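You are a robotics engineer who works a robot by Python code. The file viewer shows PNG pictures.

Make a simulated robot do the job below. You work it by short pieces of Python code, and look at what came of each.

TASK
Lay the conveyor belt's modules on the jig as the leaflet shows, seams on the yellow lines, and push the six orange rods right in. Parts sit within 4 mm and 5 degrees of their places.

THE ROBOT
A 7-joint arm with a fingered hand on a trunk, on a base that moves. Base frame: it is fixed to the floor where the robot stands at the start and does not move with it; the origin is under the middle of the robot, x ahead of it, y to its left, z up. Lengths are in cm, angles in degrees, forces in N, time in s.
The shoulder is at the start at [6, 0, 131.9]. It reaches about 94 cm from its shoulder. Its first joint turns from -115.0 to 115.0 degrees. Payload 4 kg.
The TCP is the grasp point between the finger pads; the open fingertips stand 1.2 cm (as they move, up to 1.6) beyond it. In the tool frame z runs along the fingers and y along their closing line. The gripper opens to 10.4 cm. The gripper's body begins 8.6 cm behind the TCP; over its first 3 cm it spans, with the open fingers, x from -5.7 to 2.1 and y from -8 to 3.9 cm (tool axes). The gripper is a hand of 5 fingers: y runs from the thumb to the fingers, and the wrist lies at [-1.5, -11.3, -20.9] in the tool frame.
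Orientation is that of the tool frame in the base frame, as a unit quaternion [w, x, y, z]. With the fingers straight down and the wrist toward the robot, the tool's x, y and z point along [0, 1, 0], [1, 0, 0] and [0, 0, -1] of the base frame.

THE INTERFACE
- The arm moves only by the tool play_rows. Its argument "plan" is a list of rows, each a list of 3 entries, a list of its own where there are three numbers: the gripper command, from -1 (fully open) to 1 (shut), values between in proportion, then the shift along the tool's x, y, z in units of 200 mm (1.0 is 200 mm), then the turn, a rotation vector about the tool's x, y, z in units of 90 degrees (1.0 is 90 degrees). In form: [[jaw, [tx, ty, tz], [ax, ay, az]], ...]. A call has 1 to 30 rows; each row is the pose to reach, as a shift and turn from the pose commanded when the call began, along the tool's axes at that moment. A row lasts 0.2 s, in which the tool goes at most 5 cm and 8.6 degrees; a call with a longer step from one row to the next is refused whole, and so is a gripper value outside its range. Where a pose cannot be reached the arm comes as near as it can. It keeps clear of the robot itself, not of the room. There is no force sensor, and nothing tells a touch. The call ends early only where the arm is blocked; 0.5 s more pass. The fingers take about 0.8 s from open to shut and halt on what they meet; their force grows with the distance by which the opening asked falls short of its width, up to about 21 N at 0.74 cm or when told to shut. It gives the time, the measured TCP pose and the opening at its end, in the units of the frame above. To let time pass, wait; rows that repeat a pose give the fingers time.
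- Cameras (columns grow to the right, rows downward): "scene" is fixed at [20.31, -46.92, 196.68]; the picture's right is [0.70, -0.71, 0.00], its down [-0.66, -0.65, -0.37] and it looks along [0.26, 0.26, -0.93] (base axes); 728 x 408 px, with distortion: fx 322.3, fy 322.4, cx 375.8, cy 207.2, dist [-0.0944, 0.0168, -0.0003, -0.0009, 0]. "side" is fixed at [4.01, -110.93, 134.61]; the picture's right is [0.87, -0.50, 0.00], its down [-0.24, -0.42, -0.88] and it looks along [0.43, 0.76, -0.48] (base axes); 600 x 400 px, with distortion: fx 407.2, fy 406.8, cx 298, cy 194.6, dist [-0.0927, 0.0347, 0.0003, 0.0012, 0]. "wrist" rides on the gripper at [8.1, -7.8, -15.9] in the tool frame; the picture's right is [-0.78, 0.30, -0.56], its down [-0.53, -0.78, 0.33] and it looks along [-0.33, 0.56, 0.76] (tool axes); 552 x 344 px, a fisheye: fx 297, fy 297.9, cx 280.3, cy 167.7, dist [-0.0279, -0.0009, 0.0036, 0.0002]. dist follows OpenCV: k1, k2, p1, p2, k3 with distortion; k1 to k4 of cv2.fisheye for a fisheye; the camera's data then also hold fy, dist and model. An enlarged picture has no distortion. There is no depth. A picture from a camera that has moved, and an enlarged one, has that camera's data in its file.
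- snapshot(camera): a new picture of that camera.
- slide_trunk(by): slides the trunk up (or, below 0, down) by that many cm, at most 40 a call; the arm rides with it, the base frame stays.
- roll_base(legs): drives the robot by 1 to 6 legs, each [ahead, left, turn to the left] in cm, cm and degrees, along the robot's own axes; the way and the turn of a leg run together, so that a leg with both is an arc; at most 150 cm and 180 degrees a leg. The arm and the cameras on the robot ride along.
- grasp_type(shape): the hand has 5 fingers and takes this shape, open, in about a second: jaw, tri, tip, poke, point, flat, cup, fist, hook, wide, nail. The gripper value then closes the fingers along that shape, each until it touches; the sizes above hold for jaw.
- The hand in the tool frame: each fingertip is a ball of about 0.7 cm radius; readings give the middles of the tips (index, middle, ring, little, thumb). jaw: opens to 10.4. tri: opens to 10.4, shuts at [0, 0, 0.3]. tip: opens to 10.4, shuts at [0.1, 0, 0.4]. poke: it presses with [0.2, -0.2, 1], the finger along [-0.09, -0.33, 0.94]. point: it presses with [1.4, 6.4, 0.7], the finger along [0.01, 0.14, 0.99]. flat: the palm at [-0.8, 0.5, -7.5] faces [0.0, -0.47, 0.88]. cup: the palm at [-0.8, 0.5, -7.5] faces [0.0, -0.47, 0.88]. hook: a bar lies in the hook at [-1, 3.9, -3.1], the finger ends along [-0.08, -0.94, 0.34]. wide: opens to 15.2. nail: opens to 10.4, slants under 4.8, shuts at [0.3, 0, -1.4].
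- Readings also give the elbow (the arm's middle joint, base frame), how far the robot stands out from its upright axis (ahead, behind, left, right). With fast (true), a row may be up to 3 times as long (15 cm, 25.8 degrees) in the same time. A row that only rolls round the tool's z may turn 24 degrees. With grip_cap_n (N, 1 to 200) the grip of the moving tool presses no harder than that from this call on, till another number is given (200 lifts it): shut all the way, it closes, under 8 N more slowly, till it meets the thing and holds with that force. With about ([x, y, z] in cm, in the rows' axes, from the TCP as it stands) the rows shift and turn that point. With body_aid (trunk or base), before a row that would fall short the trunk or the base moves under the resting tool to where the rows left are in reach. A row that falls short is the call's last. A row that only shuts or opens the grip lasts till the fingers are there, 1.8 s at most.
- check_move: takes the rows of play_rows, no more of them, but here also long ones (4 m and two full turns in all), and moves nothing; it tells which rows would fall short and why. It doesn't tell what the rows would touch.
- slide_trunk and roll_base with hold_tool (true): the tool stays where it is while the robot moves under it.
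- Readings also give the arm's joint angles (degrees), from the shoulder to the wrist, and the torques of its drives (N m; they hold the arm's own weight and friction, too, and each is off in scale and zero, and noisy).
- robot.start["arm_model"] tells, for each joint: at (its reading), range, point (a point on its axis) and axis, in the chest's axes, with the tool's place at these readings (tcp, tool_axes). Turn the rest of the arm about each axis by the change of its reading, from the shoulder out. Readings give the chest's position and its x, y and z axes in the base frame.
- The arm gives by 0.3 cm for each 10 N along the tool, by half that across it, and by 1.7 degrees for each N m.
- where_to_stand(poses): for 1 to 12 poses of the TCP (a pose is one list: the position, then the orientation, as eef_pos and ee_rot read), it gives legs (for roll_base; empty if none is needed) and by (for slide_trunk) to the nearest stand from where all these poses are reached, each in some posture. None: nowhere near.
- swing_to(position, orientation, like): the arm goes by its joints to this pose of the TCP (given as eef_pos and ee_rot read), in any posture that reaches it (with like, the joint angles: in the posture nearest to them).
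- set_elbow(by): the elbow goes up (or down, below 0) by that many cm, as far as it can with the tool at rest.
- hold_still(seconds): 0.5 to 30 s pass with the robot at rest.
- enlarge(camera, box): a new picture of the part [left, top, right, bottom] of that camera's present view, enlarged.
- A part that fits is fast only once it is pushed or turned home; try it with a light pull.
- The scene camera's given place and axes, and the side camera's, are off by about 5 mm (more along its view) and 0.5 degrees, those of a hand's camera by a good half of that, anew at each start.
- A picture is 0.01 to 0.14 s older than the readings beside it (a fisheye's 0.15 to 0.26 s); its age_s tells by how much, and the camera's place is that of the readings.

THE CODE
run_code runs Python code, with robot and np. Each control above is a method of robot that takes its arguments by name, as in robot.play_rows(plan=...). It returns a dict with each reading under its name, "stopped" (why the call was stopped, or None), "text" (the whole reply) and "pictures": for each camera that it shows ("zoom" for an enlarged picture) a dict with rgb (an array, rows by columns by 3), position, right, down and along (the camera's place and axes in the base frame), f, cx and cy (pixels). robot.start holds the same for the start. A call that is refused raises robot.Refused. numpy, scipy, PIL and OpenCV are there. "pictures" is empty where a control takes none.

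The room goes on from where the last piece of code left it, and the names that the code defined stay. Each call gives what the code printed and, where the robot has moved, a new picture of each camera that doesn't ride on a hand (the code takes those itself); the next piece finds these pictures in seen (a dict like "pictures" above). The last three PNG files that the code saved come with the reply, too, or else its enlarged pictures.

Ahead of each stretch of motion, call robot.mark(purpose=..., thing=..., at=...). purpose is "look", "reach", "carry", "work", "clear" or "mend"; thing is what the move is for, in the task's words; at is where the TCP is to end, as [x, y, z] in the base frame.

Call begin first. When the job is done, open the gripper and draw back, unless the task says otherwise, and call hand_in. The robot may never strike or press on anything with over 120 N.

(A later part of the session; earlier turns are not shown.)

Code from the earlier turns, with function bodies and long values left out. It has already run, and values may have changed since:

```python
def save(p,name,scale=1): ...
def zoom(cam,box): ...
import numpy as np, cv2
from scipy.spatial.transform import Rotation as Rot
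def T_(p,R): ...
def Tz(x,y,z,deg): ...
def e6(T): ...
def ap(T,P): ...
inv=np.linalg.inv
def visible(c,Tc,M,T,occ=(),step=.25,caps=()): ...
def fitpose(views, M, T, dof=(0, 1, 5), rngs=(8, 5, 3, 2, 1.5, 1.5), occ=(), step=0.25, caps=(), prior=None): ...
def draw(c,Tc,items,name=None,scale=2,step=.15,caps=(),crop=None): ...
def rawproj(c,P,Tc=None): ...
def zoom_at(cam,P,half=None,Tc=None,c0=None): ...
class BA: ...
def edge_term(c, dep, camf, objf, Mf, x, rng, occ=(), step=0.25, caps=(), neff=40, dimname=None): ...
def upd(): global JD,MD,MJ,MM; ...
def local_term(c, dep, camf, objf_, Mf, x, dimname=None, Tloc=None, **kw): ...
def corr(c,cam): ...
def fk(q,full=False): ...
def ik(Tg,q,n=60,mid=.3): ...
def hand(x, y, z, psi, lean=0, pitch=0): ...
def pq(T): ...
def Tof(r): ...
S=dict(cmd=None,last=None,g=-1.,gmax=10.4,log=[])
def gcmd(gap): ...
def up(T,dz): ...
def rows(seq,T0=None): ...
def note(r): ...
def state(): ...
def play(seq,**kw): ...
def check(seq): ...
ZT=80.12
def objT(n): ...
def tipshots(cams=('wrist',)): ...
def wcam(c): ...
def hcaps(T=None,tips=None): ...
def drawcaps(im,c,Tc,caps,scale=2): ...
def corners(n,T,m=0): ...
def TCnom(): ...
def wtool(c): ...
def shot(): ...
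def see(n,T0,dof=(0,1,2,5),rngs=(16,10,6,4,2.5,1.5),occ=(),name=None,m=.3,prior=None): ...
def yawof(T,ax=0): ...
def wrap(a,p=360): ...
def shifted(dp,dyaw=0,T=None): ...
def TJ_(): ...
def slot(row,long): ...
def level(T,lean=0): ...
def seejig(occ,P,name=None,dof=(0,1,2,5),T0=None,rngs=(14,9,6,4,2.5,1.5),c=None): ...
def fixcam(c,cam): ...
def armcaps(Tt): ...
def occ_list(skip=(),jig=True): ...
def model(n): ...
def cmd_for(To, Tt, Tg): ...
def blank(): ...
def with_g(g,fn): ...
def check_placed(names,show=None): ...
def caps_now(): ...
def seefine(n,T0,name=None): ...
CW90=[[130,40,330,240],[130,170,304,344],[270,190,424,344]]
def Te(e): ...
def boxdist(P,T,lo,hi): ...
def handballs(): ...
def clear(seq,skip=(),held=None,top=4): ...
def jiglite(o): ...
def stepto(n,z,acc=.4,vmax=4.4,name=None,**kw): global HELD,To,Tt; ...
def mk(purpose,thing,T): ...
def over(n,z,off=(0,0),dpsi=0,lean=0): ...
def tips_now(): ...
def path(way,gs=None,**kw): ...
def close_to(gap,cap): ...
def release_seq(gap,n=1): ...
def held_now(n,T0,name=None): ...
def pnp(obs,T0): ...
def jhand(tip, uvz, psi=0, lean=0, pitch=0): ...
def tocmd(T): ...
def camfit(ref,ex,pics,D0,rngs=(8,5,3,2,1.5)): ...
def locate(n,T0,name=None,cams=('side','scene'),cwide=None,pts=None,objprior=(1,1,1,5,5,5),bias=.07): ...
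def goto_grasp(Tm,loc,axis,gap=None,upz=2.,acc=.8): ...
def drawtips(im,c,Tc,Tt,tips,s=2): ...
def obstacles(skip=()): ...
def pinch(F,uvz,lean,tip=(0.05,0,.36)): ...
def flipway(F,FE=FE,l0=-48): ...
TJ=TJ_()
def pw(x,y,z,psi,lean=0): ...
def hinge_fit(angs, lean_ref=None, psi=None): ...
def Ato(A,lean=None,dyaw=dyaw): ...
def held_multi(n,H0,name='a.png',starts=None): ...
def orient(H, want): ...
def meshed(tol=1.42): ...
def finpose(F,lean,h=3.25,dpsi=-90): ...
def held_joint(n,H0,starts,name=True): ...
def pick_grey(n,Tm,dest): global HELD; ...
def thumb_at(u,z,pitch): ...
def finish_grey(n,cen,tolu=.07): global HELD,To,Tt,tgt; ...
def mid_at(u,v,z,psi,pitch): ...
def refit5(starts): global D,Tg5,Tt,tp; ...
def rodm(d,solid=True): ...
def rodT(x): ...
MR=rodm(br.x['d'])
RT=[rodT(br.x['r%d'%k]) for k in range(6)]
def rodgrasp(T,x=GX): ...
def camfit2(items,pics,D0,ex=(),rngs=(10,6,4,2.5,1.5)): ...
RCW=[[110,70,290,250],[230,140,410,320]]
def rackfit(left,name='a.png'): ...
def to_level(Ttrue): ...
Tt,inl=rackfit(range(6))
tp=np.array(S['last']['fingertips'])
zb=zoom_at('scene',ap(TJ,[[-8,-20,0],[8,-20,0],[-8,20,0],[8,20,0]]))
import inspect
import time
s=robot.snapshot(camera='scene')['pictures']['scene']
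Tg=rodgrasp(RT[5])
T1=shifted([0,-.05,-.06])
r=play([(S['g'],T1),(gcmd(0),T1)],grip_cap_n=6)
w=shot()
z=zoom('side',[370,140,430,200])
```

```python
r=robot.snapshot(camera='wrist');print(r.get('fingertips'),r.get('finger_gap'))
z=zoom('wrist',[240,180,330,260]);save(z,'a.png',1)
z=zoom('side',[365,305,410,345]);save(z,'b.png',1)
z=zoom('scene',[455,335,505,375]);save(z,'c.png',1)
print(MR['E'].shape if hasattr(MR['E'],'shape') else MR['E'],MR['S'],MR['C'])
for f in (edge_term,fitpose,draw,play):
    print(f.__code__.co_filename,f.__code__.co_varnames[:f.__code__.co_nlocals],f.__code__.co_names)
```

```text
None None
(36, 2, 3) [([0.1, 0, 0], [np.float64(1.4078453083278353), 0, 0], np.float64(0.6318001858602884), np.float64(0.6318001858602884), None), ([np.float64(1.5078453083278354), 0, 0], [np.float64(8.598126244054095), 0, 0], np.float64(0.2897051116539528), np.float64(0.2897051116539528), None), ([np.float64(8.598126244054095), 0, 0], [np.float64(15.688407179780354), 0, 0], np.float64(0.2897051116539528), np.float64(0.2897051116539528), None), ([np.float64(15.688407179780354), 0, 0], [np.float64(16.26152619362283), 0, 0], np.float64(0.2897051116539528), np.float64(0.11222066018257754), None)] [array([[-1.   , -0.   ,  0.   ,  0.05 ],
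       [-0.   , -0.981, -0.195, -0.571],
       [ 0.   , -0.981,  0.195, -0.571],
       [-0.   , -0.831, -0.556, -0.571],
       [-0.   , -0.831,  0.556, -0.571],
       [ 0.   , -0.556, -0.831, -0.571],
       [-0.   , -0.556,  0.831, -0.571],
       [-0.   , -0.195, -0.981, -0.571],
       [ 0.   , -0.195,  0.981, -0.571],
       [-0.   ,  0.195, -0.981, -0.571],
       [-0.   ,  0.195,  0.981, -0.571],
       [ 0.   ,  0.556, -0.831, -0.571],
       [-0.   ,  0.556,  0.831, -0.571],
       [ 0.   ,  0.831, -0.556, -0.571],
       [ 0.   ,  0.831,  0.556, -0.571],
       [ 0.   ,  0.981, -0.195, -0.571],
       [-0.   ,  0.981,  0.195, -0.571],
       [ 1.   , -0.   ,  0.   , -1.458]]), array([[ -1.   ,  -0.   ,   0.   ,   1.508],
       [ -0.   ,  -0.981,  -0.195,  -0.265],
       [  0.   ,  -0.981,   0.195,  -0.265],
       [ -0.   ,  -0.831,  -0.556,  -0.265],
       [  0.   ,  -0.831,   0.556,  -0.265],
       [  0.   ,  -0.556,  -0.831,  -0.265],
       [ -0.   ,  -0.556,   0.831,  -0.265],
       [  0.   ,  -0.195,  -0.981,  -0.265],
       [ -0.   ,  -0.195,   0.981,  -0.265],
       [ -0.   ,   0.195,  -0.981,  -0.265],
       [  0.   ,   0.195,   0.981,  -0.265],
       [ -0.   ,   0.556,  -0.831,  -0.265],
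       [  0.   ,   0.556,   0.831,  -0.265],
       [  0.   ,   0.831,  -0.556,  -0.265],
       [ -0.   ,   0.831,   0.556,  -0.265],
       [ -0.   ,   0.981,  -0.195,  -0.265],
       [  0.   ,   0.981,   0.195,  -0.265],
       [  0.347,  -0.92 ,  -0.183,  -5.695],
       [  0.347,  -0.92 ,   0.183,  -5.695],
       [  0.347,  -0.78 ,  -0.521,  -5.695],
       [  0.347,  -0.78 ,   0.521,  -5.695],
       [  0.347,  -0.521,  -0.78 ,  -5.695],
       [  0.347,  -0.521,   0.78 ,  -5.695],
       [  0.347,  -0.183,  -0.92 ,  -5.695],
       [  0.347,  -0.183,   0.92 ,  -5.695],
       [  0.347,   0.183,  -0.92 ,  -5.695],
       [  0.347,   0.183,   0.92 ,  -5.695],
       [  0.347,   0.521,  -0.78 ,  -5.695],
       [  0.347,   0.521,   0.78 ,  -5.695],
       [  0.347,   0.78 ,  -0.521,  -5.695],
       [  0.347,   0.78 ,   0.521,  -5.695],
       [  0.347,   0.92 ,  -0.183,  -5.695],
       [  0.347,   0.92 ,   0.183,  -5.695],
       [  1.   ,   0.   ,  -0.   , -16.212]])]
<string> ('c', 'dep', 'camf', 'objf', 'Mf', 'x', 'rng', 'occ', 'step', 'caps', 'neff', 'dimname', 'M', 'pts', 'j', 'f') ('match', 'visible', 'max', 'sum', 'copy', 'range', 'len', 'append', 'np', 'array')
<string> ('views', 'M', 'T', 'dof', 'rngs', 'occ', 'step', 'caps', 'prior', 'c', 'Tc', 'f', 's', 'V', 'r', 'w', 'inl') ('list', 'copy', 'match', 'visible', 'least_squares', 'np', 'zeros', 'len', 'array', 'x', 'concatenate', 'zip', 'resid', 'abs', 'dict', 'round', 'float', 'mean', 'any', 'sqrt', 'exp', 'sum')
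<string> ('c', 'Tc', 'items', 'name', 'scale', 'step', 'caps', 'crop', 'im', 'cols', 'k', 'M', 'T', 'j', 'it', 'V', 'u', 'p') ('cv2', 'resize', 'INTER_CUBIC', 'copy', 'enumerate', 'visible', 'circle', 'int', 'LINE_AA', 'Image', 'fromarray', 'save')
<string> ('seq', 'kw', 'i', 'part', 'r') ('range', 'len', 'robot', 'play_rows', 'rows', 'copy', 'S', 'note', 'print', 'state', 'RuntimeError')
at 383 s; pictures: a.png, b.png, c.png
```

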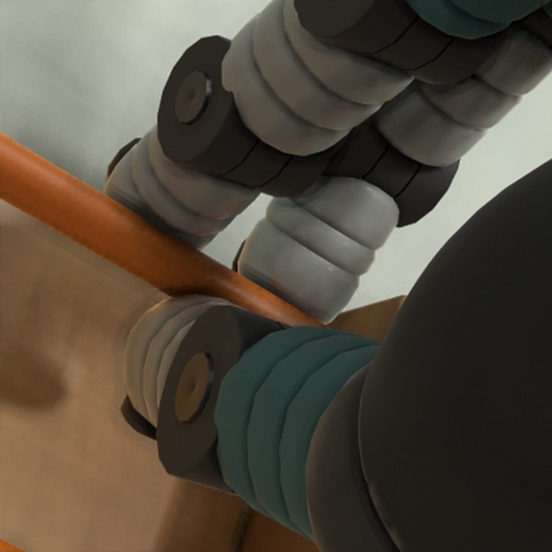

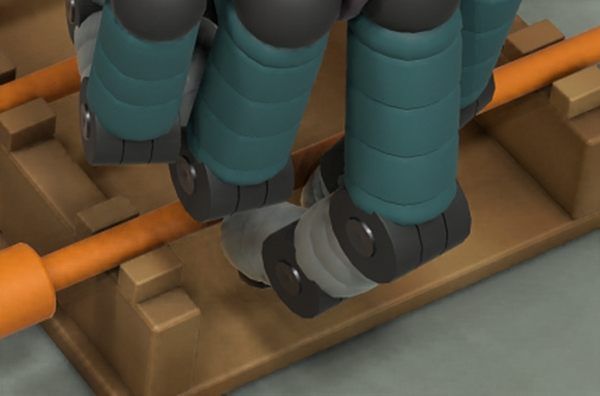

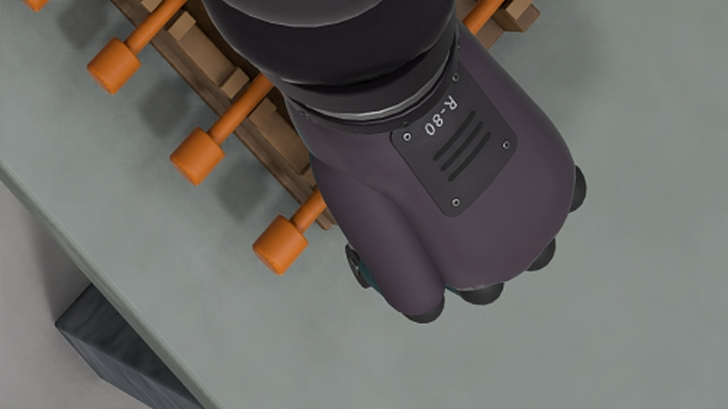

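```python
Tt,inl=rackfit([1,2,3,4],name=None)
D=Tt@inv(S['Tw']);print(e6(Tt),e6(D))
def rodpts(T,a=0,b=16.26): return ap(T,[[x,y,z] for x in(a,b) for y in(-.7,.7) for z in(-.7,.7)])
def rodviews(T0,Tt,cams=('wrist','side','scene'),segs=((0,5),(8,16.3))):
    D=Tt@inv(S['Tw']);vs=[]
    if 'wrist' in cams:
        c=zoom_at('wrist',rodpts(T0,7,16.3),Tc=D@wcam(S['w']),c0=S['w']);vs.append((c,D@wcam(c)))
    for cam in('side','scene'):
        if cam in cams:
            for a,b in segs:
                c=zoom_at(cam,rodpts(T0,a,b));vs.append((c,fixcam(c,cam)))
    return vs
vs=rodviews(RT[5],Tt,segs=((0,16.3),))
acp=armcaps(Tt)
T,i=fitpose(vs,MR,RT[5],dof=(0,1,2,4,5),rngs=(14,8,5,3,2,1.5),caps=acp,step=.2)
print(e6(T),i,e6(inv(RT[5])@T),e6(inv(Tt)@T))
H=inv(Tt)@T;print(ap(H,[[x,0,0] for x in(0,5.6,6.5,7.5,16.26)]).round(2))
for k,(c,Tc) in enumerate(vs): draw(c,Tc,[(MR,T)],name='abc'[k]+'.png',scale=1.5,caps=acp)
```

```text
rackfit [ 0.23  -0.162  0.063  0.007  0.112 -0.023] 0.84
[ 40.759 -76.179  83.124 179.885   0.374  -3.473] [ 0.099 -0.135  0.152  0.007  0.112 -0.023]
[ 34.183 -75.781  83.107   0.004   0.827  -2.76 ] {'n': 193, 'inl': 0.88, 'rms': 0.32, 'sc': 144.74346310695822} [-0.002  0.017  0.223  0.004  0.791  0.571] [  -6.588    0.001    0.06  -179.885   -0.451   -0.713]
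[[-6.59  0.    0.06]
 [-0.99 -0.07  0.1 ]
 [-0.09 -0.08  0.11]
 [ 0.91 -0.09  0.12]
 [ 9.67 -0.2   0.19]]
at 383 s; pictures: a.png, b.png, c.png
```

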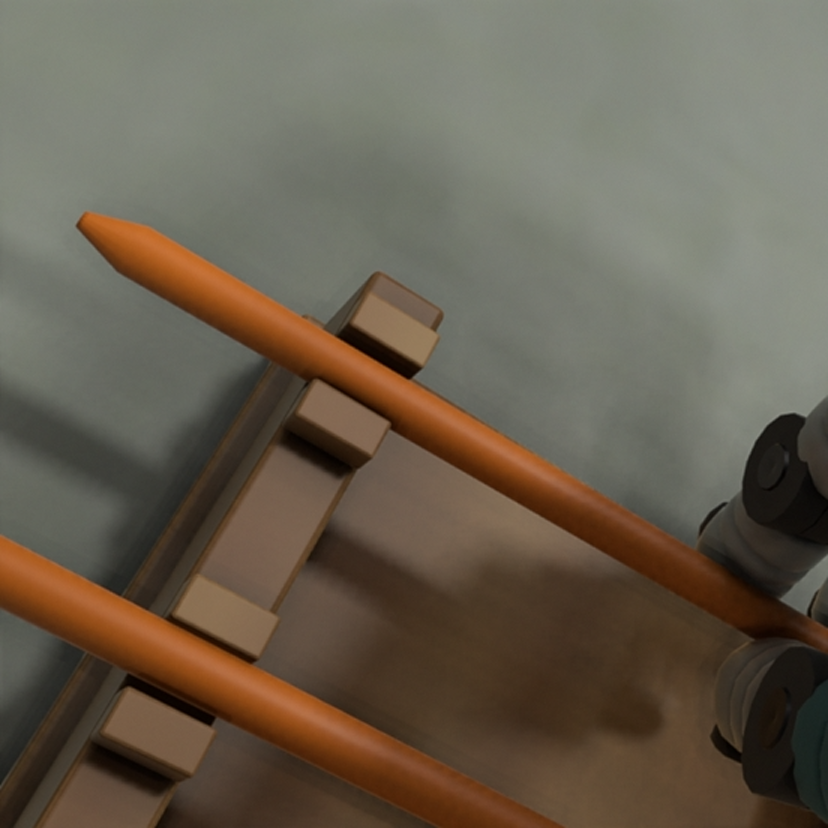

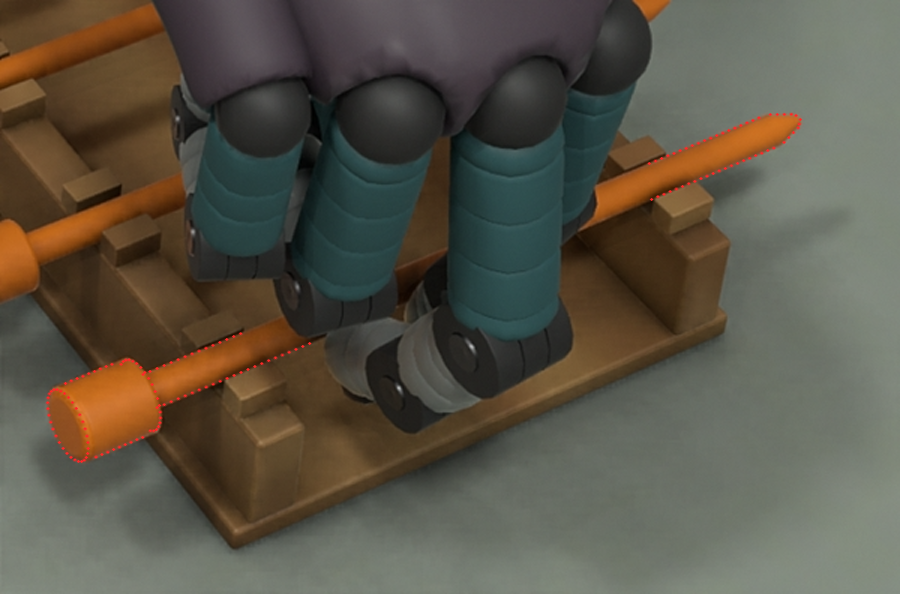

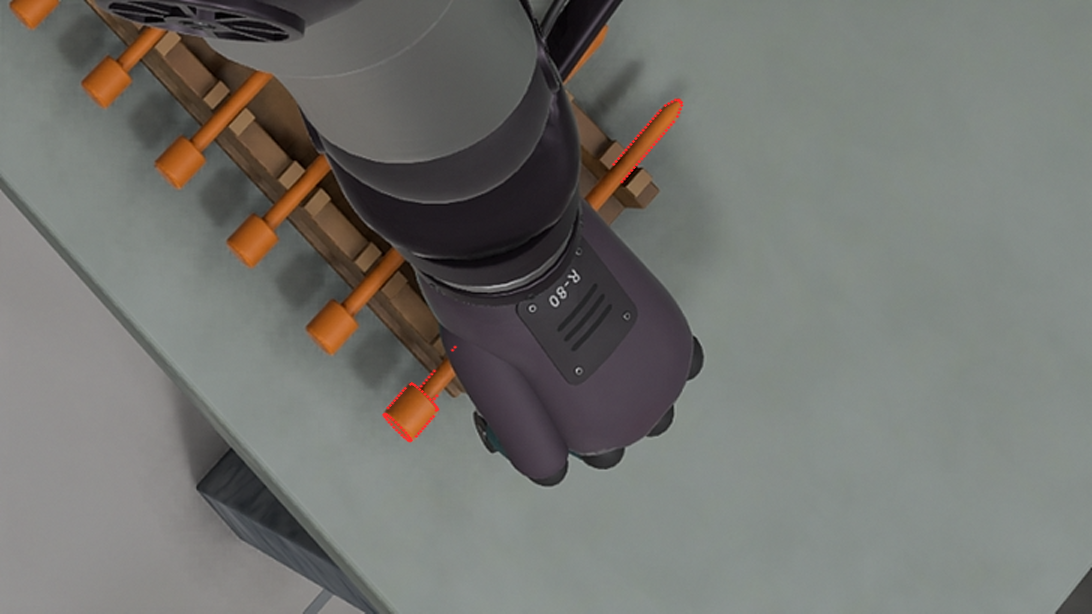

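```python
H0=H.copy()
HV=[12.525,7.53,2.53,-2.465,-7.525,-12.5];HW=.79
def rodat(u,v,w=HW,yaw=0,pit=0):
    # rod pose with its tip at (u,v,w) in the jig frame
    R=Rot.from_euler('ZY',[yaw,pit],degrees=True).as_matrix()
    return TJ_()@T_(np.array([u,v,w])-R@[16.26,0,0],R)
Tpre=rodat(-9.3,HV[0])@inv(H0);print(e6(Tpre))
mk('carry','orange rod',Tpre)
seq=path([up(S['cmd'],3.0)],vmax=1.2,acc=.3);print(len(seq));r=play(seq)
time.sleep(.3);w=shot();print(r['fingertips'])
Hh=S['Tw']@H0
c=zoom_at('wrist',rodpts(Hh,6,16.3),Tc=wcam(w),c0=w)
T,i=fitpose([(c,wcam(c))],MR,Hh,dof=(0,1,2,4,5),rngs=(20,12,6,3,2,1.5),caps=caps_now(),step=.15,prior=[.3,.3,.3,2,2])
H=inv(S['Tw'])@T;print(i,ap(H,[[x,0,0] for x in(0,5.6,6.5,7.5,16.26)]).round(2))
draw(c,wcam(c),[(MR,Hh),(MR,T)],name='a.png',scale=1.5,caps=caps_now())
z=zoom('side',[340,270,450,350]);save(z,'b.png',1.5)
```

```text
[ 44.334 -17.294  85.49  179.891  -0.453  -4.079]
7
t 385.4 stop None pos [40.54, -76.07, 86.07] err [ 0.147 -0.03   0.08 ] [0.007 0.229 0.008] gap 0.11 q [55.3, 77.7, -5.2, 78.8, 69.6, -18.2, -34.8] chest [8.81, -23.42, 131.49]
[[0.97, 0.52, 0.38], [-0.82, 0.7, 0.4], [-2.51, -0.56, -6.53], [-3.73, -0.5, -7.11], [0.04, -0.97, 0.28]]
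Traceback (most recent call last):
  File "code170", line 13, in <module>
    T,i=fitpose([(c,wcam(c))],MR,Hh,dof=(0,1,2,4,5),rngs=(20,12,6,3,2,1.5),caps=caps_now(),step=.15,prior=[.3,.3,.3,2,2])
        ~~~~~~~^^^^^^^^^^^^^^^^^^^^^^^^^^^^^^^^^^^^^^^^^^^^^^^^^^^^^^^^^^^^^^^^^^^^^^^^^^^^^^^^^^^^^^^^^^^^^^^^^^^^^^^^^^
IndexError: index 5 is out of bounds for axis 0 with size 5
at 385 s; pictures: scene, side, 1278_zoom.png
```

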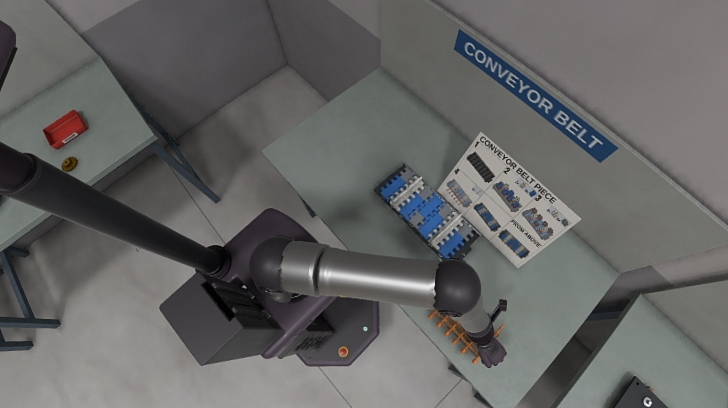

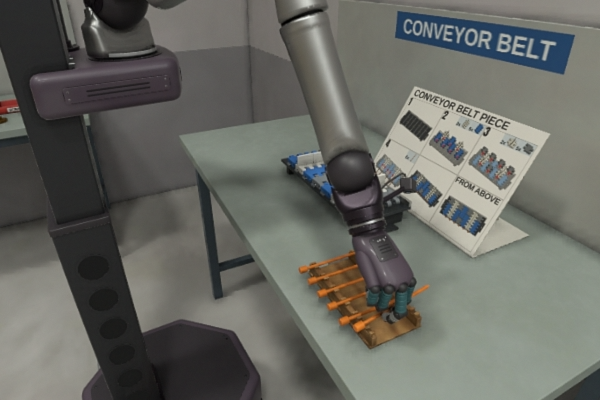

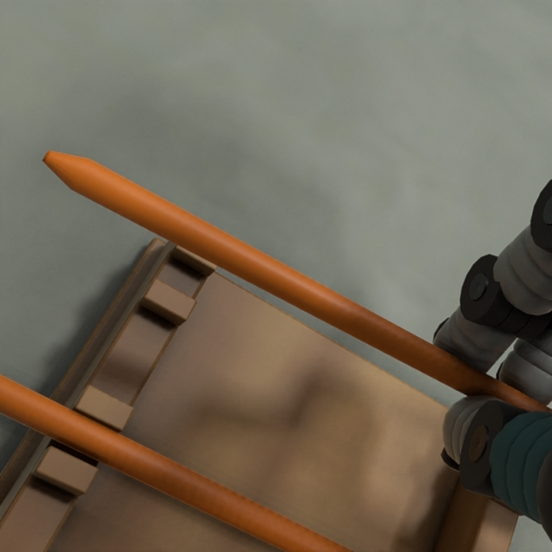

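```python
def fitrod(vs,T0,Tt,rngs=(20,12,6,3,2,1.5),starts=None,occ=(),prior=[1,1,1,1,8,8]):
    A=Tt@inv(S['Tw']);cp=[(ap(A,a),ap(A,b),r_) for a,b,r_ in caps_now()];best=None
    P=T_([6.5,0,0],np.eye(3))
    for ya,pi in (starts or [(0,0),(2.5,0),(-2.5,0),(0,2.5),(0,-2.5),(2.5,2.5),(-2.5,-2.5),(2.5,-2.5),(-2.5,2.5),(5,0),(-5,0),(0,5),(0,-5)]):
        T1=T0@P@T_([0,0,0],Rot.from_euler('ZY',[ya,pi],degrees=True).as_matrix())@inv(P)
        T,i=fitpose(vs,MR,T1,dof=(0,1,2,4,5),rngs=rngs,caps=cp,occ=occ,step=.2,prior=prior)
        if best is None or i['sc']>best[1]['sc']:best=(T,i)
        if i['inl']>.8:break
    return best
def showH(H): 
    P=ap(H,[[x,0,0] for x in(0,6.5,16.26)]);d=H[:3,0];print('in hand: head',P[0].round(2),'grip',P[1].round(2),'tip',P[2].round(2),'yaw %.1f pitch %.1f'%(np.degrees(np.arctan2(d[1],d[0])),np.degrees(np.arcsin(d[2]))))
Tt,inl=rackfit([1,2,3,4],name=None)
vs=rodviews(Tt@H0,Tt,segs=((0,16.3),))
T,i=fitrod(vs,Tt@H0,Tt);H=inv(Tt)@T;print(i);showH(H0);showH(H)
cp=[(ap(Tt@inv(S['Tw']),a),ap(Tt@inv(S['Tw']),b),r_) for a,b,r_ in caps_now()]
for k,(c,Tc) in enumerate(vs): draw(c,Tc,[(MR,T)],name='abc'[k]+'.png',scale=1.5,caps=cp)
```

```text
rackfit [ 0.039 -0.162 -0.021 -0.002  0.017  0.062] 0.88
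{'n': 284, 'inl': 0.6, 'rms': 0.37, 'sc': 131.07600714526038}
in hand: head [-6.59  0.    0.06] grip [-0.09 -0.08  0.11] tip [ 9.67 -0.2   0.19] yaw -0.7 pitch 0.5
in hand: head [-6.64  0.05 -0.39] grip [-0.15 -0.3  -0.35] tip [ 9.6  -0.81 -0.29] yaw -3.0 pitch 0.4
at 385 s; pictures: a.png, b.png, c.png
```

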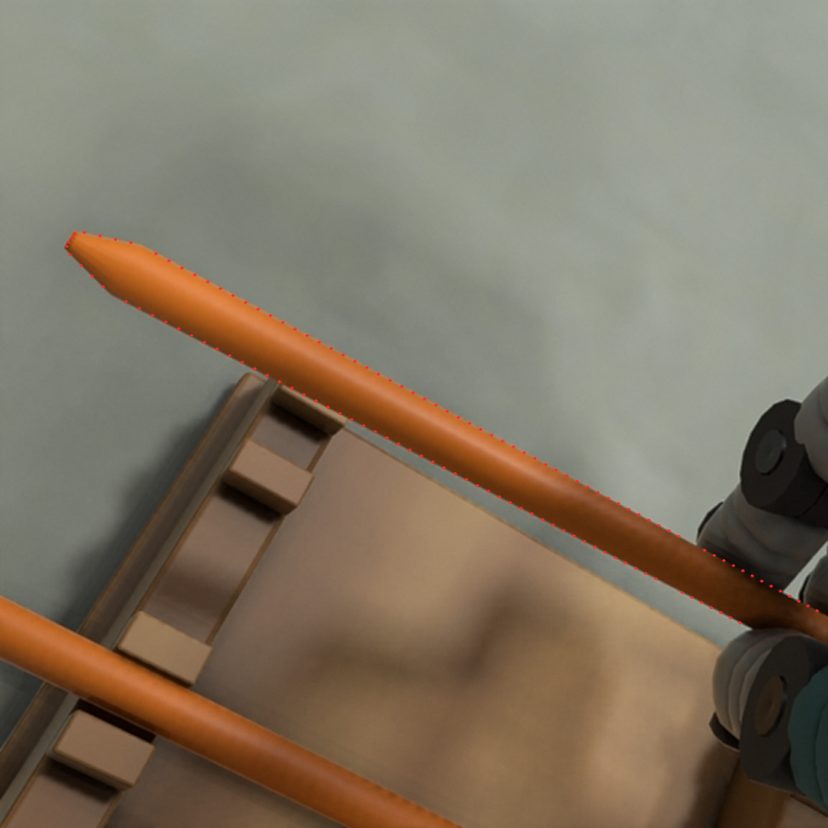

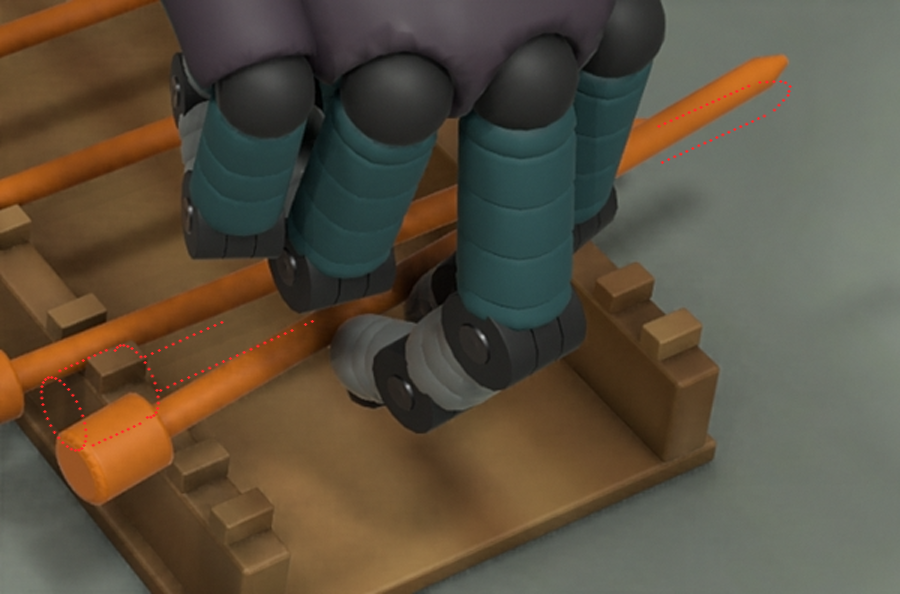

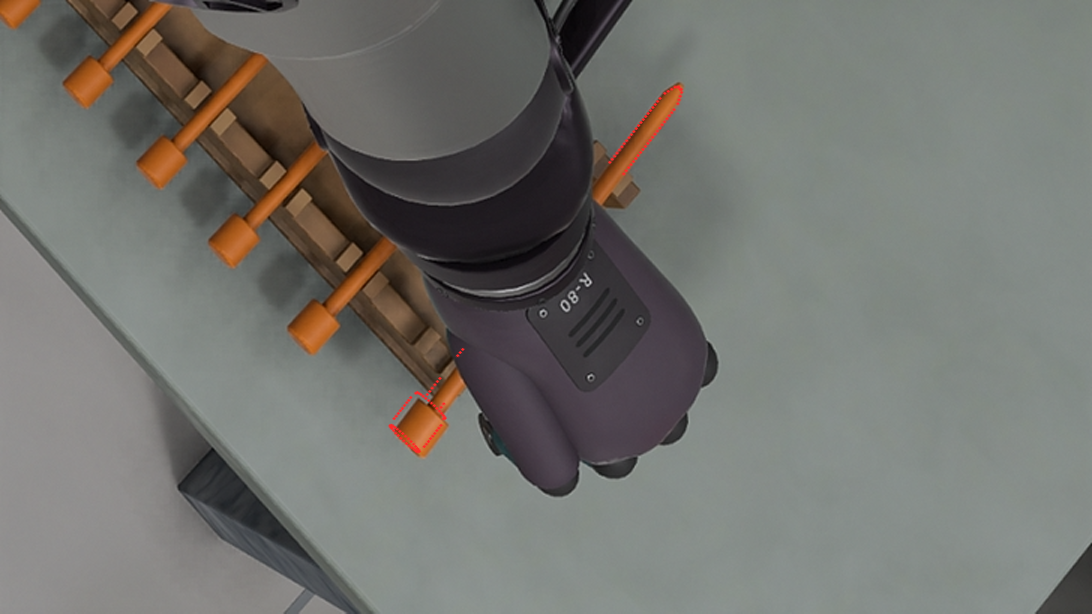

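```python
from scipy import ndimage as ndi
from scipy.optimize import least_squares
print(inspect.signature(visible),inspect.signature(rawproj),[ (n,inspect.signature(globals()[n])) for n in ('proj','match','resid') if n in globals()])
V=visible(vs[1][0],vs[1][1],MR,T) if False else None
def pproj(c,Tc,P):
    q=ap(inv(Tc),P);return np.c_[c['cx']+c['f']*q[:,0]/q[:,2],c['cy']+c['f']*q[:,1]/q[:,2]],q[:,2]
def omask(c):
    a=cv2.GaussianBlur(c['rgb'].astype(np.float32),(0,0),1.)+3
    return (a[...,0]/a[...,1]>1.6)&(a[...,0]/a[...,2]>2.3)&(a[...,0]>45)
def segocc(o,P,caps):
    occ=np.zeros(len(P),bool)
    for a,b,r in caps:
        Q=a+(b-a)*np.linspace(0,1,12)[:,None]
        d=P-o;L=np.linalg.norm(d,axis=1);d=d/L[:,None]
        t=np.clip((Q-o)@d.T,0,L[None]);e=np.linalg.norm((Q-o)[:,None]-t[...,None]*d[None],axis=2)
        occ|=(e<r+.15).any(0)
    return occ
def rodR(T0,p):
    P=T_([6.5,0,0],np.eye(3));return T0@P@T_(p[:3],Rot.from_euler('ZY',p[3:5],degrees=True).as_matrix())@inv(P)
def coarse(vs,T0,caps,xmax=16.26):
    xs=np.r_[np.linspace(.25,1.3,5),np.linspace(1.9,15.5,24)];xs=xs[xs<xmax];rs=np.where(xs<1.5,.63,.29);A=np.c_[xs,0*xs,0*xs];dat=[]
    for c,Tc in vs:
        m=omask(c);sd=ndi.distance_transform_edt(~m)-ndi.distance_transform_edt(m)
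        P=ap(T0,A);uv,z=pproj(c,Tc,P);h,w_=m.shape
        ok=~segocc(Tc[:3,3],P,caps)&(uv[:,0]>8)&(uv[:,0]<w_-8)&(uv[:,1]>8)&(uv[:,1]<h-8)
        dat.append((c,Tc,sd,ok))
    def f(p):
        P=ap(rodR(T0,p),A);o=[]
        for c,Tc,sd,ok in dat:
            uv,z=pproj(c,Tc,P[ok]);o.append((ndi.map_coordinates(sd,uv[:,::-1].T,order=1,mode='nearest')*z/c['f']+rs[ok])/.1)
        return np.r_[np.concatenate(o),p[:3]/[.1,.2,.2],p[3:]/8]
    best=None
    for ya in(0,-4,4):
        for pi in(0,-4,4):
            s=least_squares(f,[0,0,0,ya,pi],loss='soft_l1',diff_step=None,x_scale=[.1,.1,.1,1,1],max_nfev=40)
            if best is None or s.cost<best.cost:best=s
    return rodR(T0,best.x)
def tcaps(Tt):
    A=Tt@inv(S['Tw']);return [(ap(A,a),ap(A,b),r_) for a,b,r_ in caps_now()]
T1=coarse(vs,Tt@H0,tcaps(Tt));showH(inv(Tt)@T1)
T,i=fitrod(vs,T1,Tt,rngs=(10,6,3,2,1.5),starts=[(0,0)]);H=inv(Tt)@T;print(i);showH(H)
for k,(c,Tc) in enumerate(vs): draw(c,Tc,[(MR,T)],name='abc'[k]+'.png',scale=1,caps=cp)
```

```text
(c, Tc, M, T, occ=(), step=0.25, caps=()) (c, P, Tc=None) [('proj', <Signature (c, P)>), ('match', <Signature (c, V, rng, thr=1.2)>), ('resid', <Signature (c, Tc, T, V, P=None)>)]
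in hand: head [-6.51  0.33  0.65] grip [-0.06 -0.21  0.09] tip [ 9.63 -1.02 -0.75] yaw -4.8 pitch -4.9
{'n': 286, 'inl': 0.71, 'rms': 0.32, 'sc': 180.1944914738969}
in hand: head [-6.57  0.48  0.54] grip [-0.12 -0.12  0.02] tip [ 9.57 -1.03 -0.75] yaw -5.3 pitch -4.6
at 385 s; pictures: a.png, b.png, c.png
```

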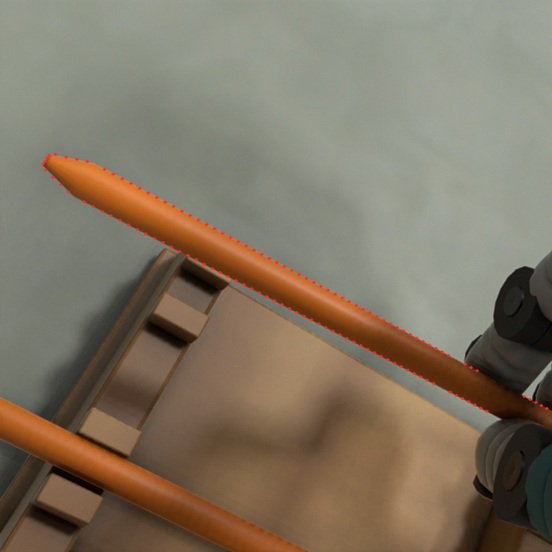

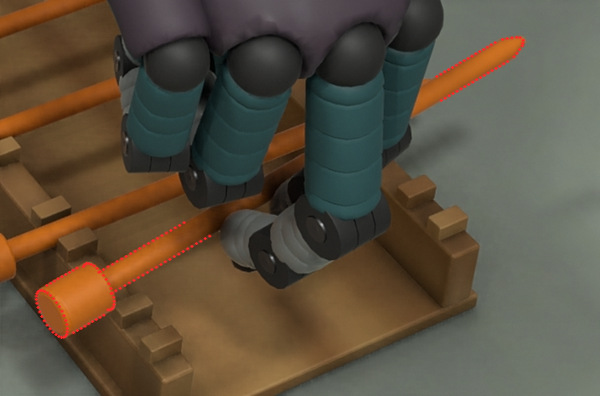

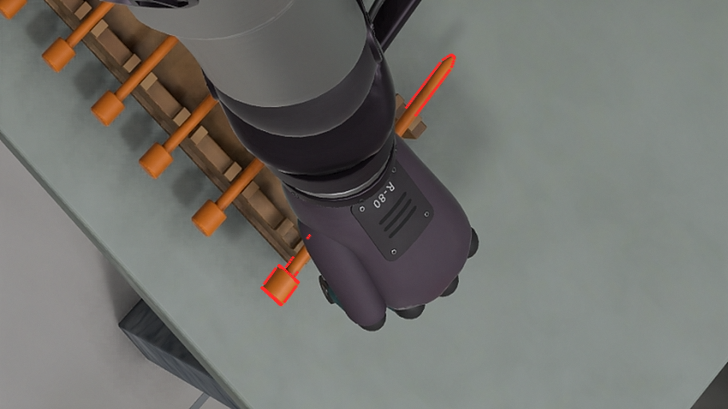

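```python
def noroll(H):
    d=H[:3,0];z=np.array([0,0,-1.]);y=np.cross(z,d);y/=np.linalg.norm(y);return T_(H[:3,3],np.c_[d,y,np.cross(d,y)])
H=noroll(H);H1=H.copy()
def tool_for(u,v,H,w=HW,**k): return rodat(u,v,w,**k)@inv(H)
def tocmdp(T):
    # command for a true pose, with the offset taken in base axes
    C=T.copy();C[:3,3]-=Tt[:3,3]-S['cmd'][:3,3];return C
Tpre=tool_for(-9.2,HV[0],H);print(e6(Tpre),e6(Tt))
way=[tocmdp(tool_for(-10.6,HV[0]-9,H,w=1.3)),tocmdp(Tpre)]
seq=path(way,vmax=2.3,acc=.5,blend=6);print(len(seq));check(seq);clear(seq)
s2=path([tocmdp(Tpre),tocmdp(tool_for(-.6,HV[0],H))],vmax=4);clear(s2[-2:])
print(np.round([ap(inv(TJ_())@T@H,[16.26,0,0]) for g,T in seq[::3]],1))
```

```text
[ 44.45  -17.355  85.391 179.575   4.546  -8.709] [  40.742  -76.167   86.013 -179.968    0.3     -3.392]
31
31 rows: every row is in reach
fingertips at the last pose, as now bent (base frame): [[45.0, -17.9, 85.0], [43.3, -17.8, 85.1], [42.4, -16.4, 92.1], [41.2, -16.2, 92.8], [44.4, -16.3, 85.1]]
clearance [('rack', (1.5, 11)), ('table', (4.1, 30)), ('deck', (9.3, 29)), ('WS1fin', (9.5, 30))] of 31
clearance [('deck', (0.7, 1)), ('WS1fin', (1.1, 1)), ('B1', (1.4, 1)), ('WS1', (1.4, 1))] of 2
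[[ -9.9 -45.2   2.2]
 [-10.  -41.7   2.1]
 [-10.1 -35.2   2. ]
 [-10.2 -28.5   1.9]
 [-10.4 -21.9   1.7]
 [-10.5 -15.3   1.6]
 [-10.7  -8.7   1.5]
 [-10.8  -2.1   1.4]
 [-10.7   4.6   1.2]
 [ -9.9  10.5   0.9]
 [ -9.6  12.6   0.8]]
at 385 s; pictures: scene, side
```

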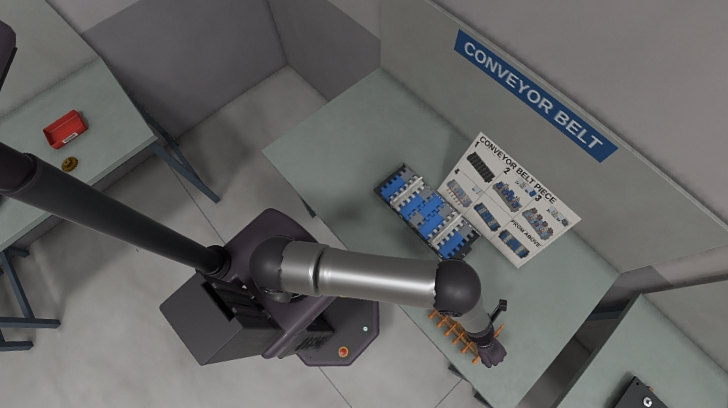

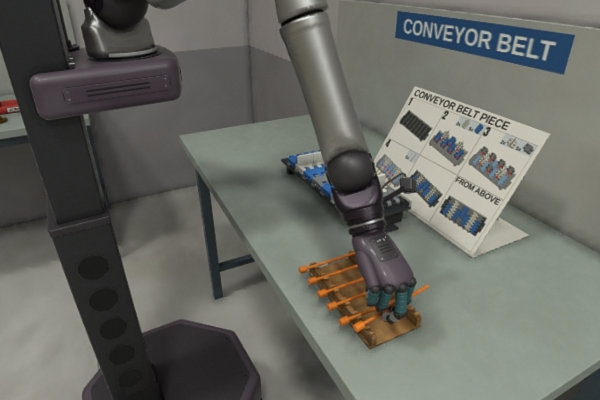

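```python
seq=path(way,vmax=2.35,acc=.55,blend=6);print(len(seq));mk('carry','orange rod',Tpre);r=play(seq)
time.sleep(.3);w=shot();print(r['fingertips']);save(w,'a.png',2)
z=zoom_at('side',rodpts(S['Tw']@H,0,20));save(z,'b.png',1.5)
z=zoom_at('scene',rodpts(S['Tw']@H,0,20));save(z,'c.png',1.5)
```

```text
30
t 392.5 stop None pos [44.26, -17.29, 85.43] err [ 0.158 -0.062  0.061] [ 0.057 -0.331  0.085] gap 0.0 q [6.3, 85.9, 36.8, 102.9, 94.7, -73.1, 7.9] chest [8.92, -22.91, 131.8]
[[0.95, 0.31, 0.37], [-0.8, 0.52, 0.3], [-2.51, -0.56, -6.53], [-3.73, -0.5, -7.11], [0.07, -0.47, 0.11]]
at 393 s; pictures: scene, side, a.png, b.png, c.png
```

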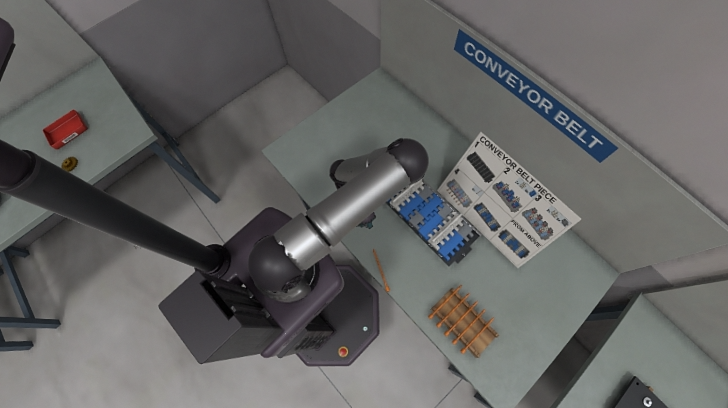

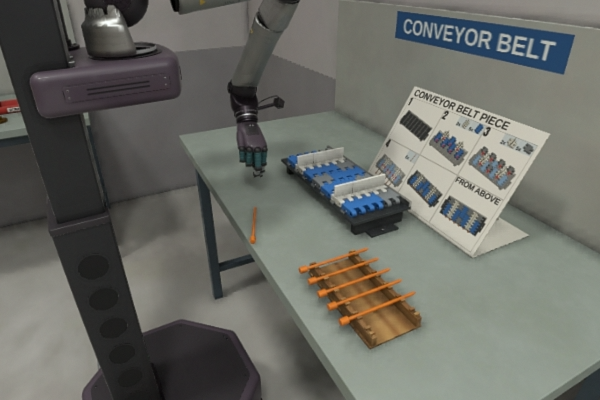

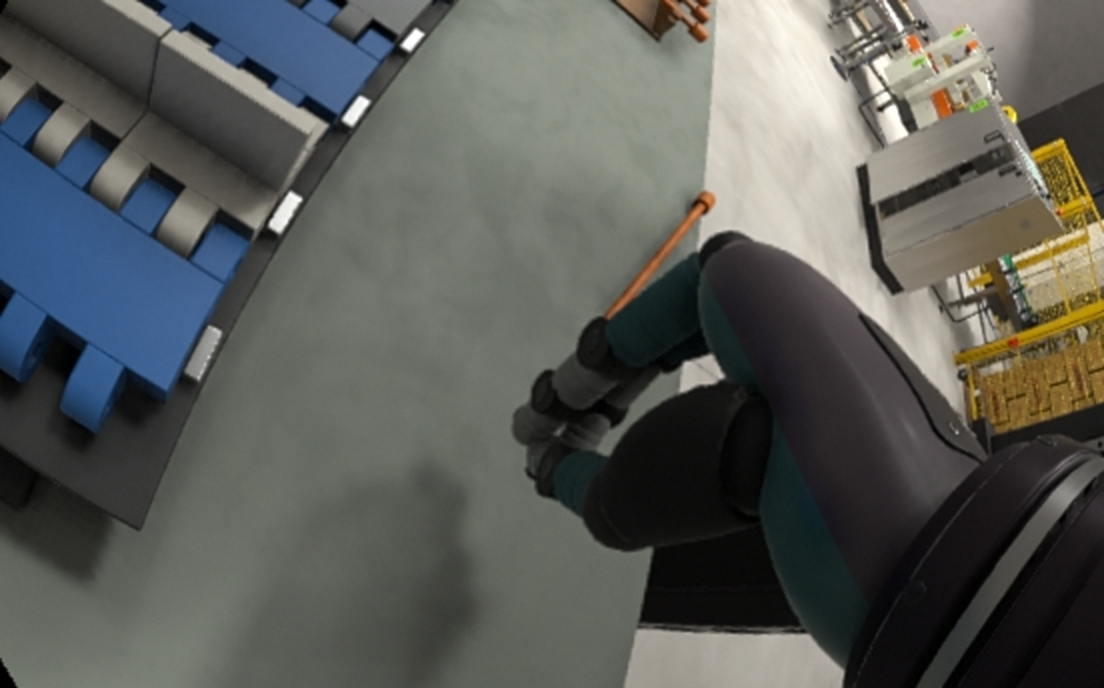

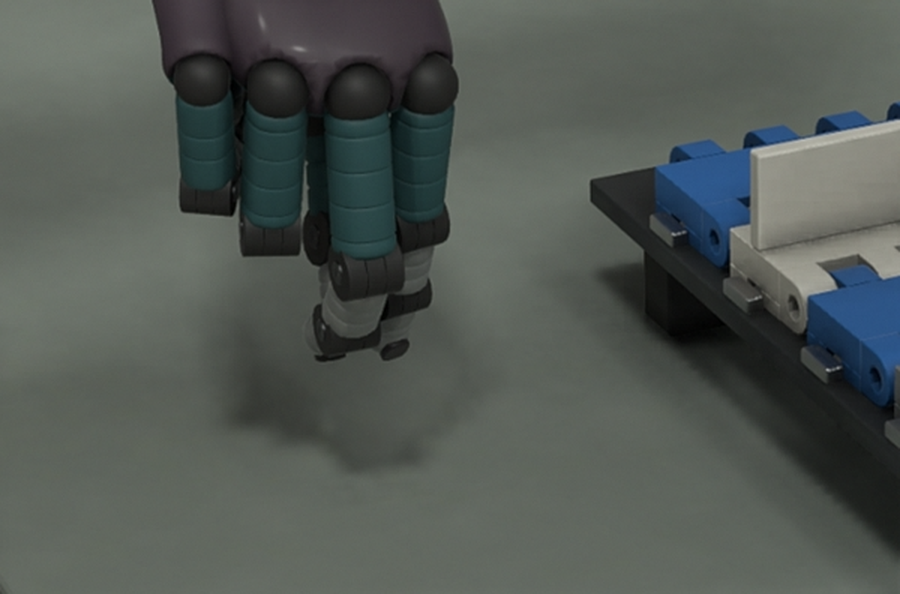

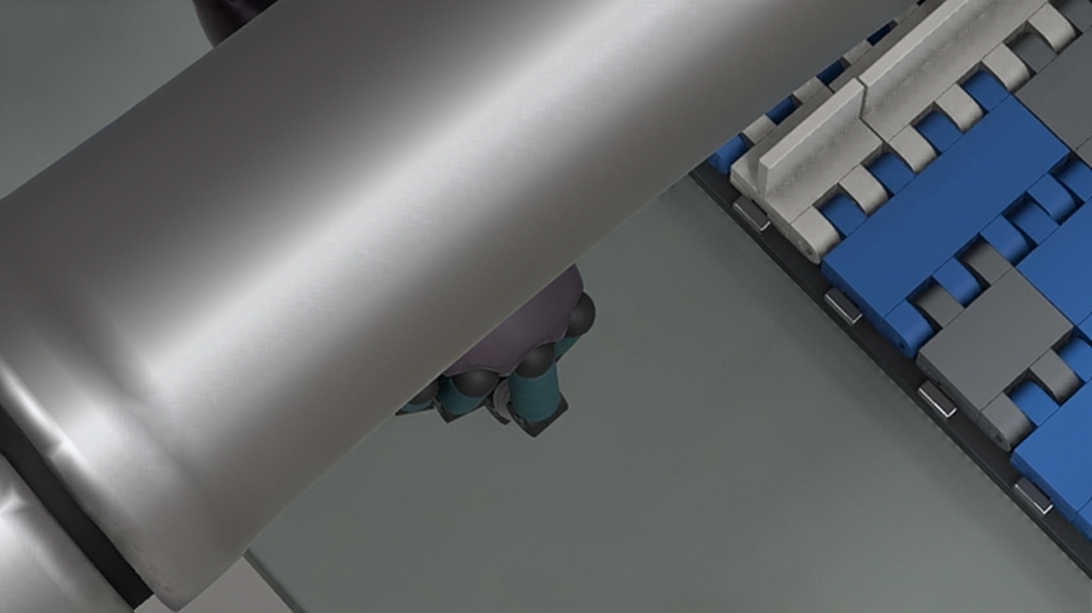

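```python
z1=zoom('side',[215,195,305,255]);save(z1,'a.png',1.5)
z2=zoom('scene',[335,240,440,302]);save(z2,'b.png',1.5)
z3=zoom('wrist',[290,80,380,170]);save(z3,'c.png',1.5)
time.sleep(1)
z1b=zoom('side',[215,195,305,255])
m1,m2=omask(z1),omask(z1b);print(ndi.center_of_mass(m1),ndi.center_of_mass(m2),m1.sum(),m2.sum())
```

```text
(np.float64(224.46472819216183), np.float64(258.3989886219975)) (np.float64(224.47393724696357), np.float64(258.40283400809716)) 3955 3952
at 393 s; pictures: a.png, b.png, c.png
```

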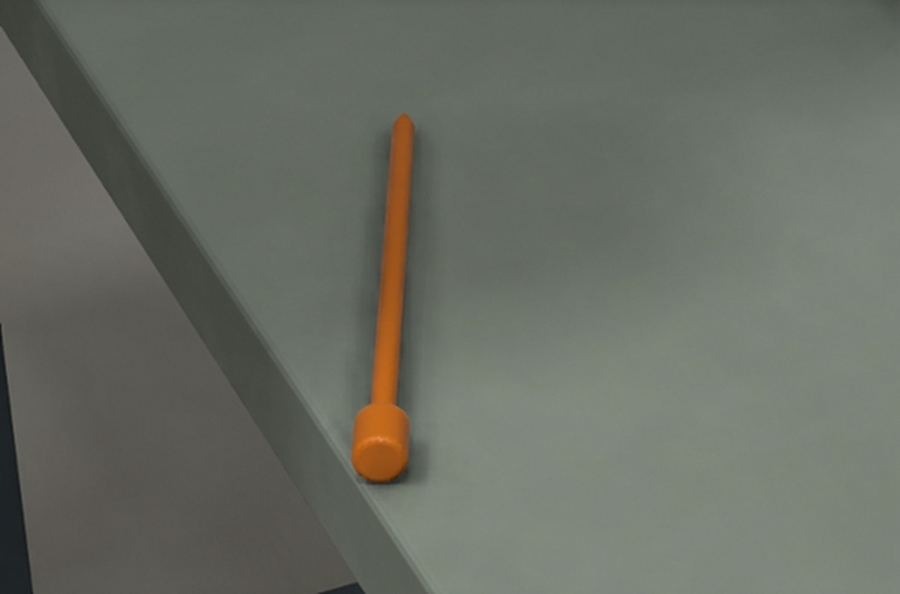

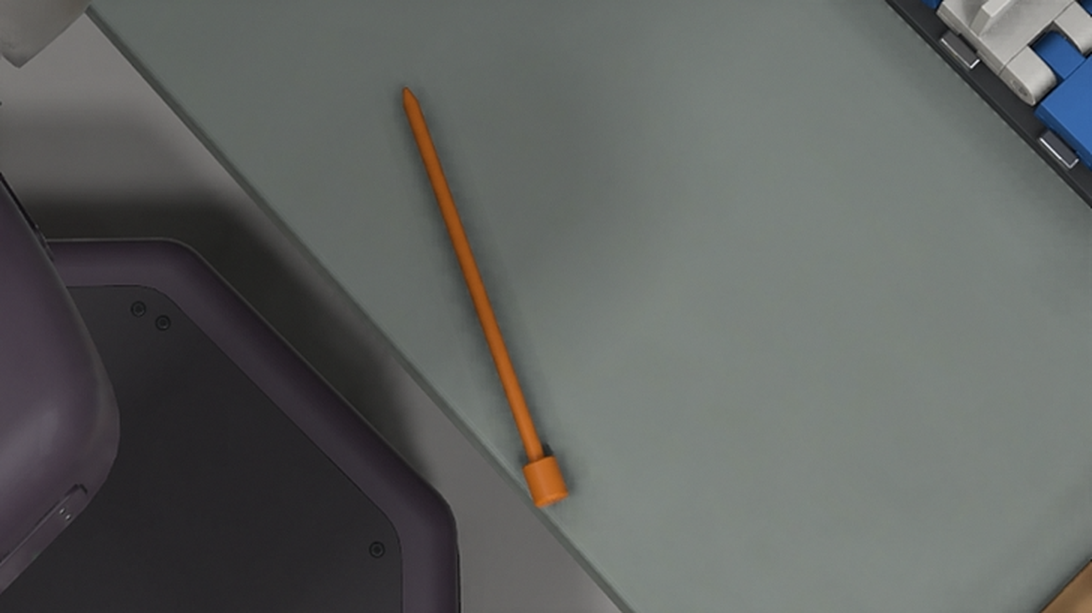

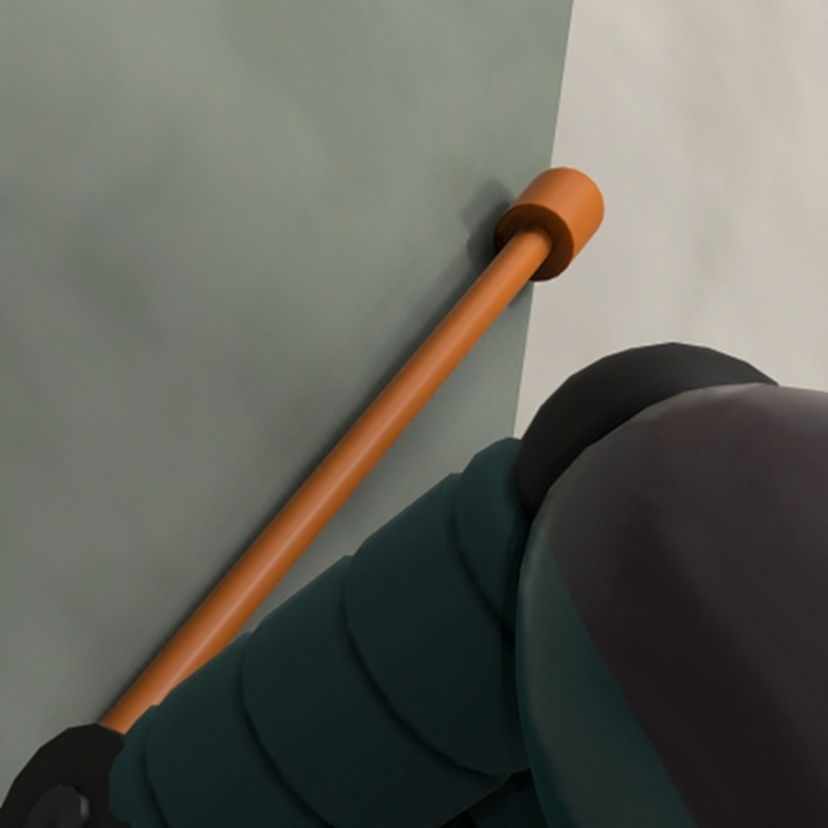

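```python
def bp(c,Tc,uv,z):
    d=Tc[:3,:3]@np.array([(uv[0]-c['cx'])/c['f'],(uv[1]-c['cy'])/c['f'],1]);o=Tc[:3,3];return o+d*(z-o[2])/d[2]
Ts=fixcam(z2,'scene');hp=bp(z2,Ts,np.array([551,502])/1.5,ZT+.66);tp=bp(z2,Ts,np.array([406,87])/1.5,ZT+.28)
print(hp,tp,np.linalg.norm(hp-tp),[bp(z2,Ts,np.array(p)/1.5,ZT).round(2) for p in([90,8],[630,610])])
d=(tp-hp);T0=T_(hp,Rot.from_euler('ZY',[np.degrees(np.arctan2(d[1],d[0])),1.4],degrees=True).as_matrix())
vs=[(z1,fixcam(z1,'side')),(z2,Ts)]
RD0,i=fitpose(vs,MR,T0,dof=(0,1,2,4,5),rngs=(8,5,3,2,1.5),step=.15);print(e6(RD0),i,ap(RD0,[[1.45,0,0],[6.3,0,0],[15.7,0,0]])-[0,0,ZT])
print(len(S['log']),type(S['log'][-1]));print(S['log'][-1])
```

```text
[ 32.309 -40.538  80.78 ] [ 39.641 -25.97   80.4  ] 16.313411912267433 [array([ 33.4 , -15.02,  80.12]), array([ 31.62, -45.13,  80.12])]
[ 32.342 -40.543  80.736   0.008   1.064  63.619] {'n': 520, 'inl': 0.86, 'rms': 0.34, 'sc': 367.03024698779836} [[ 32.986 -39.244   0.589]
 [ 35.141 -34.9     0.499]
 [ 39.317 -26.481   0.324]]
154 <class 'tuple'>
(array([[  0.985,  -0.151,  -0.079,  44.102],
       [ -0.151,  -0.989,   0.005, -17.228],
       [ -0.079,   0.007,  -0.997,  85.369],
       [  0.   ,   0.   ,   0.   ,   1.   ]]), array([[  0.986,  -0.149,  -0.074,  44.26 ],
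       [ -0.149,  -0.989,   0.006, -17.29 ],
       [ -0.074,   0.006,  -0.997,  85.43 ],
       [  0.   ,   0.   ,   0.   ,   1.   ]]), [6.3, 85.9, 36.8, 102.9, 94.7, -73.1, 7.9], [0.26, -18.46, 3.46, 0.9, 0.41, -0.75, -0.27])
at 393 s; pictures: none, as the robot has not moved
```

```python
GXN=6.3
def nailgrasp(T,z,x=GXN):
    p=ap(T,[x,0,0]);return Tz(p[0],p[1],z,yawof(T))@hand(-.3,0,0,-90)
Th=nailgrasp(RD0,ZT+3.2);print(e6(Th))
seq=path([Th,nailgrasp(RD0,ZT-.5)],vmax=3.5);print(len(seq));check(seq)
print(robot.where_to_stand(poses=[list(Th[:3,3])+list(Rot.from_matrix(Th[:3,:3]).as_quat()[[3,0,1,2]])])['text'])
```

```text
[ 35.007 -35.169  83.32  180.      0.     63.619]
13
13 rows: every row is in reach
fingertips at the last pose, as now bent (base frame): [[35.8, -34.5, 79.3], [35.2, -36.1, 79.4], [33.6, -37.2, 86.2], [33.0, -38.3, 86.8], [34.7, -35.0, 79.6]]
legs: []
by: 0.0
at 393 s; pictures: scene, side
```

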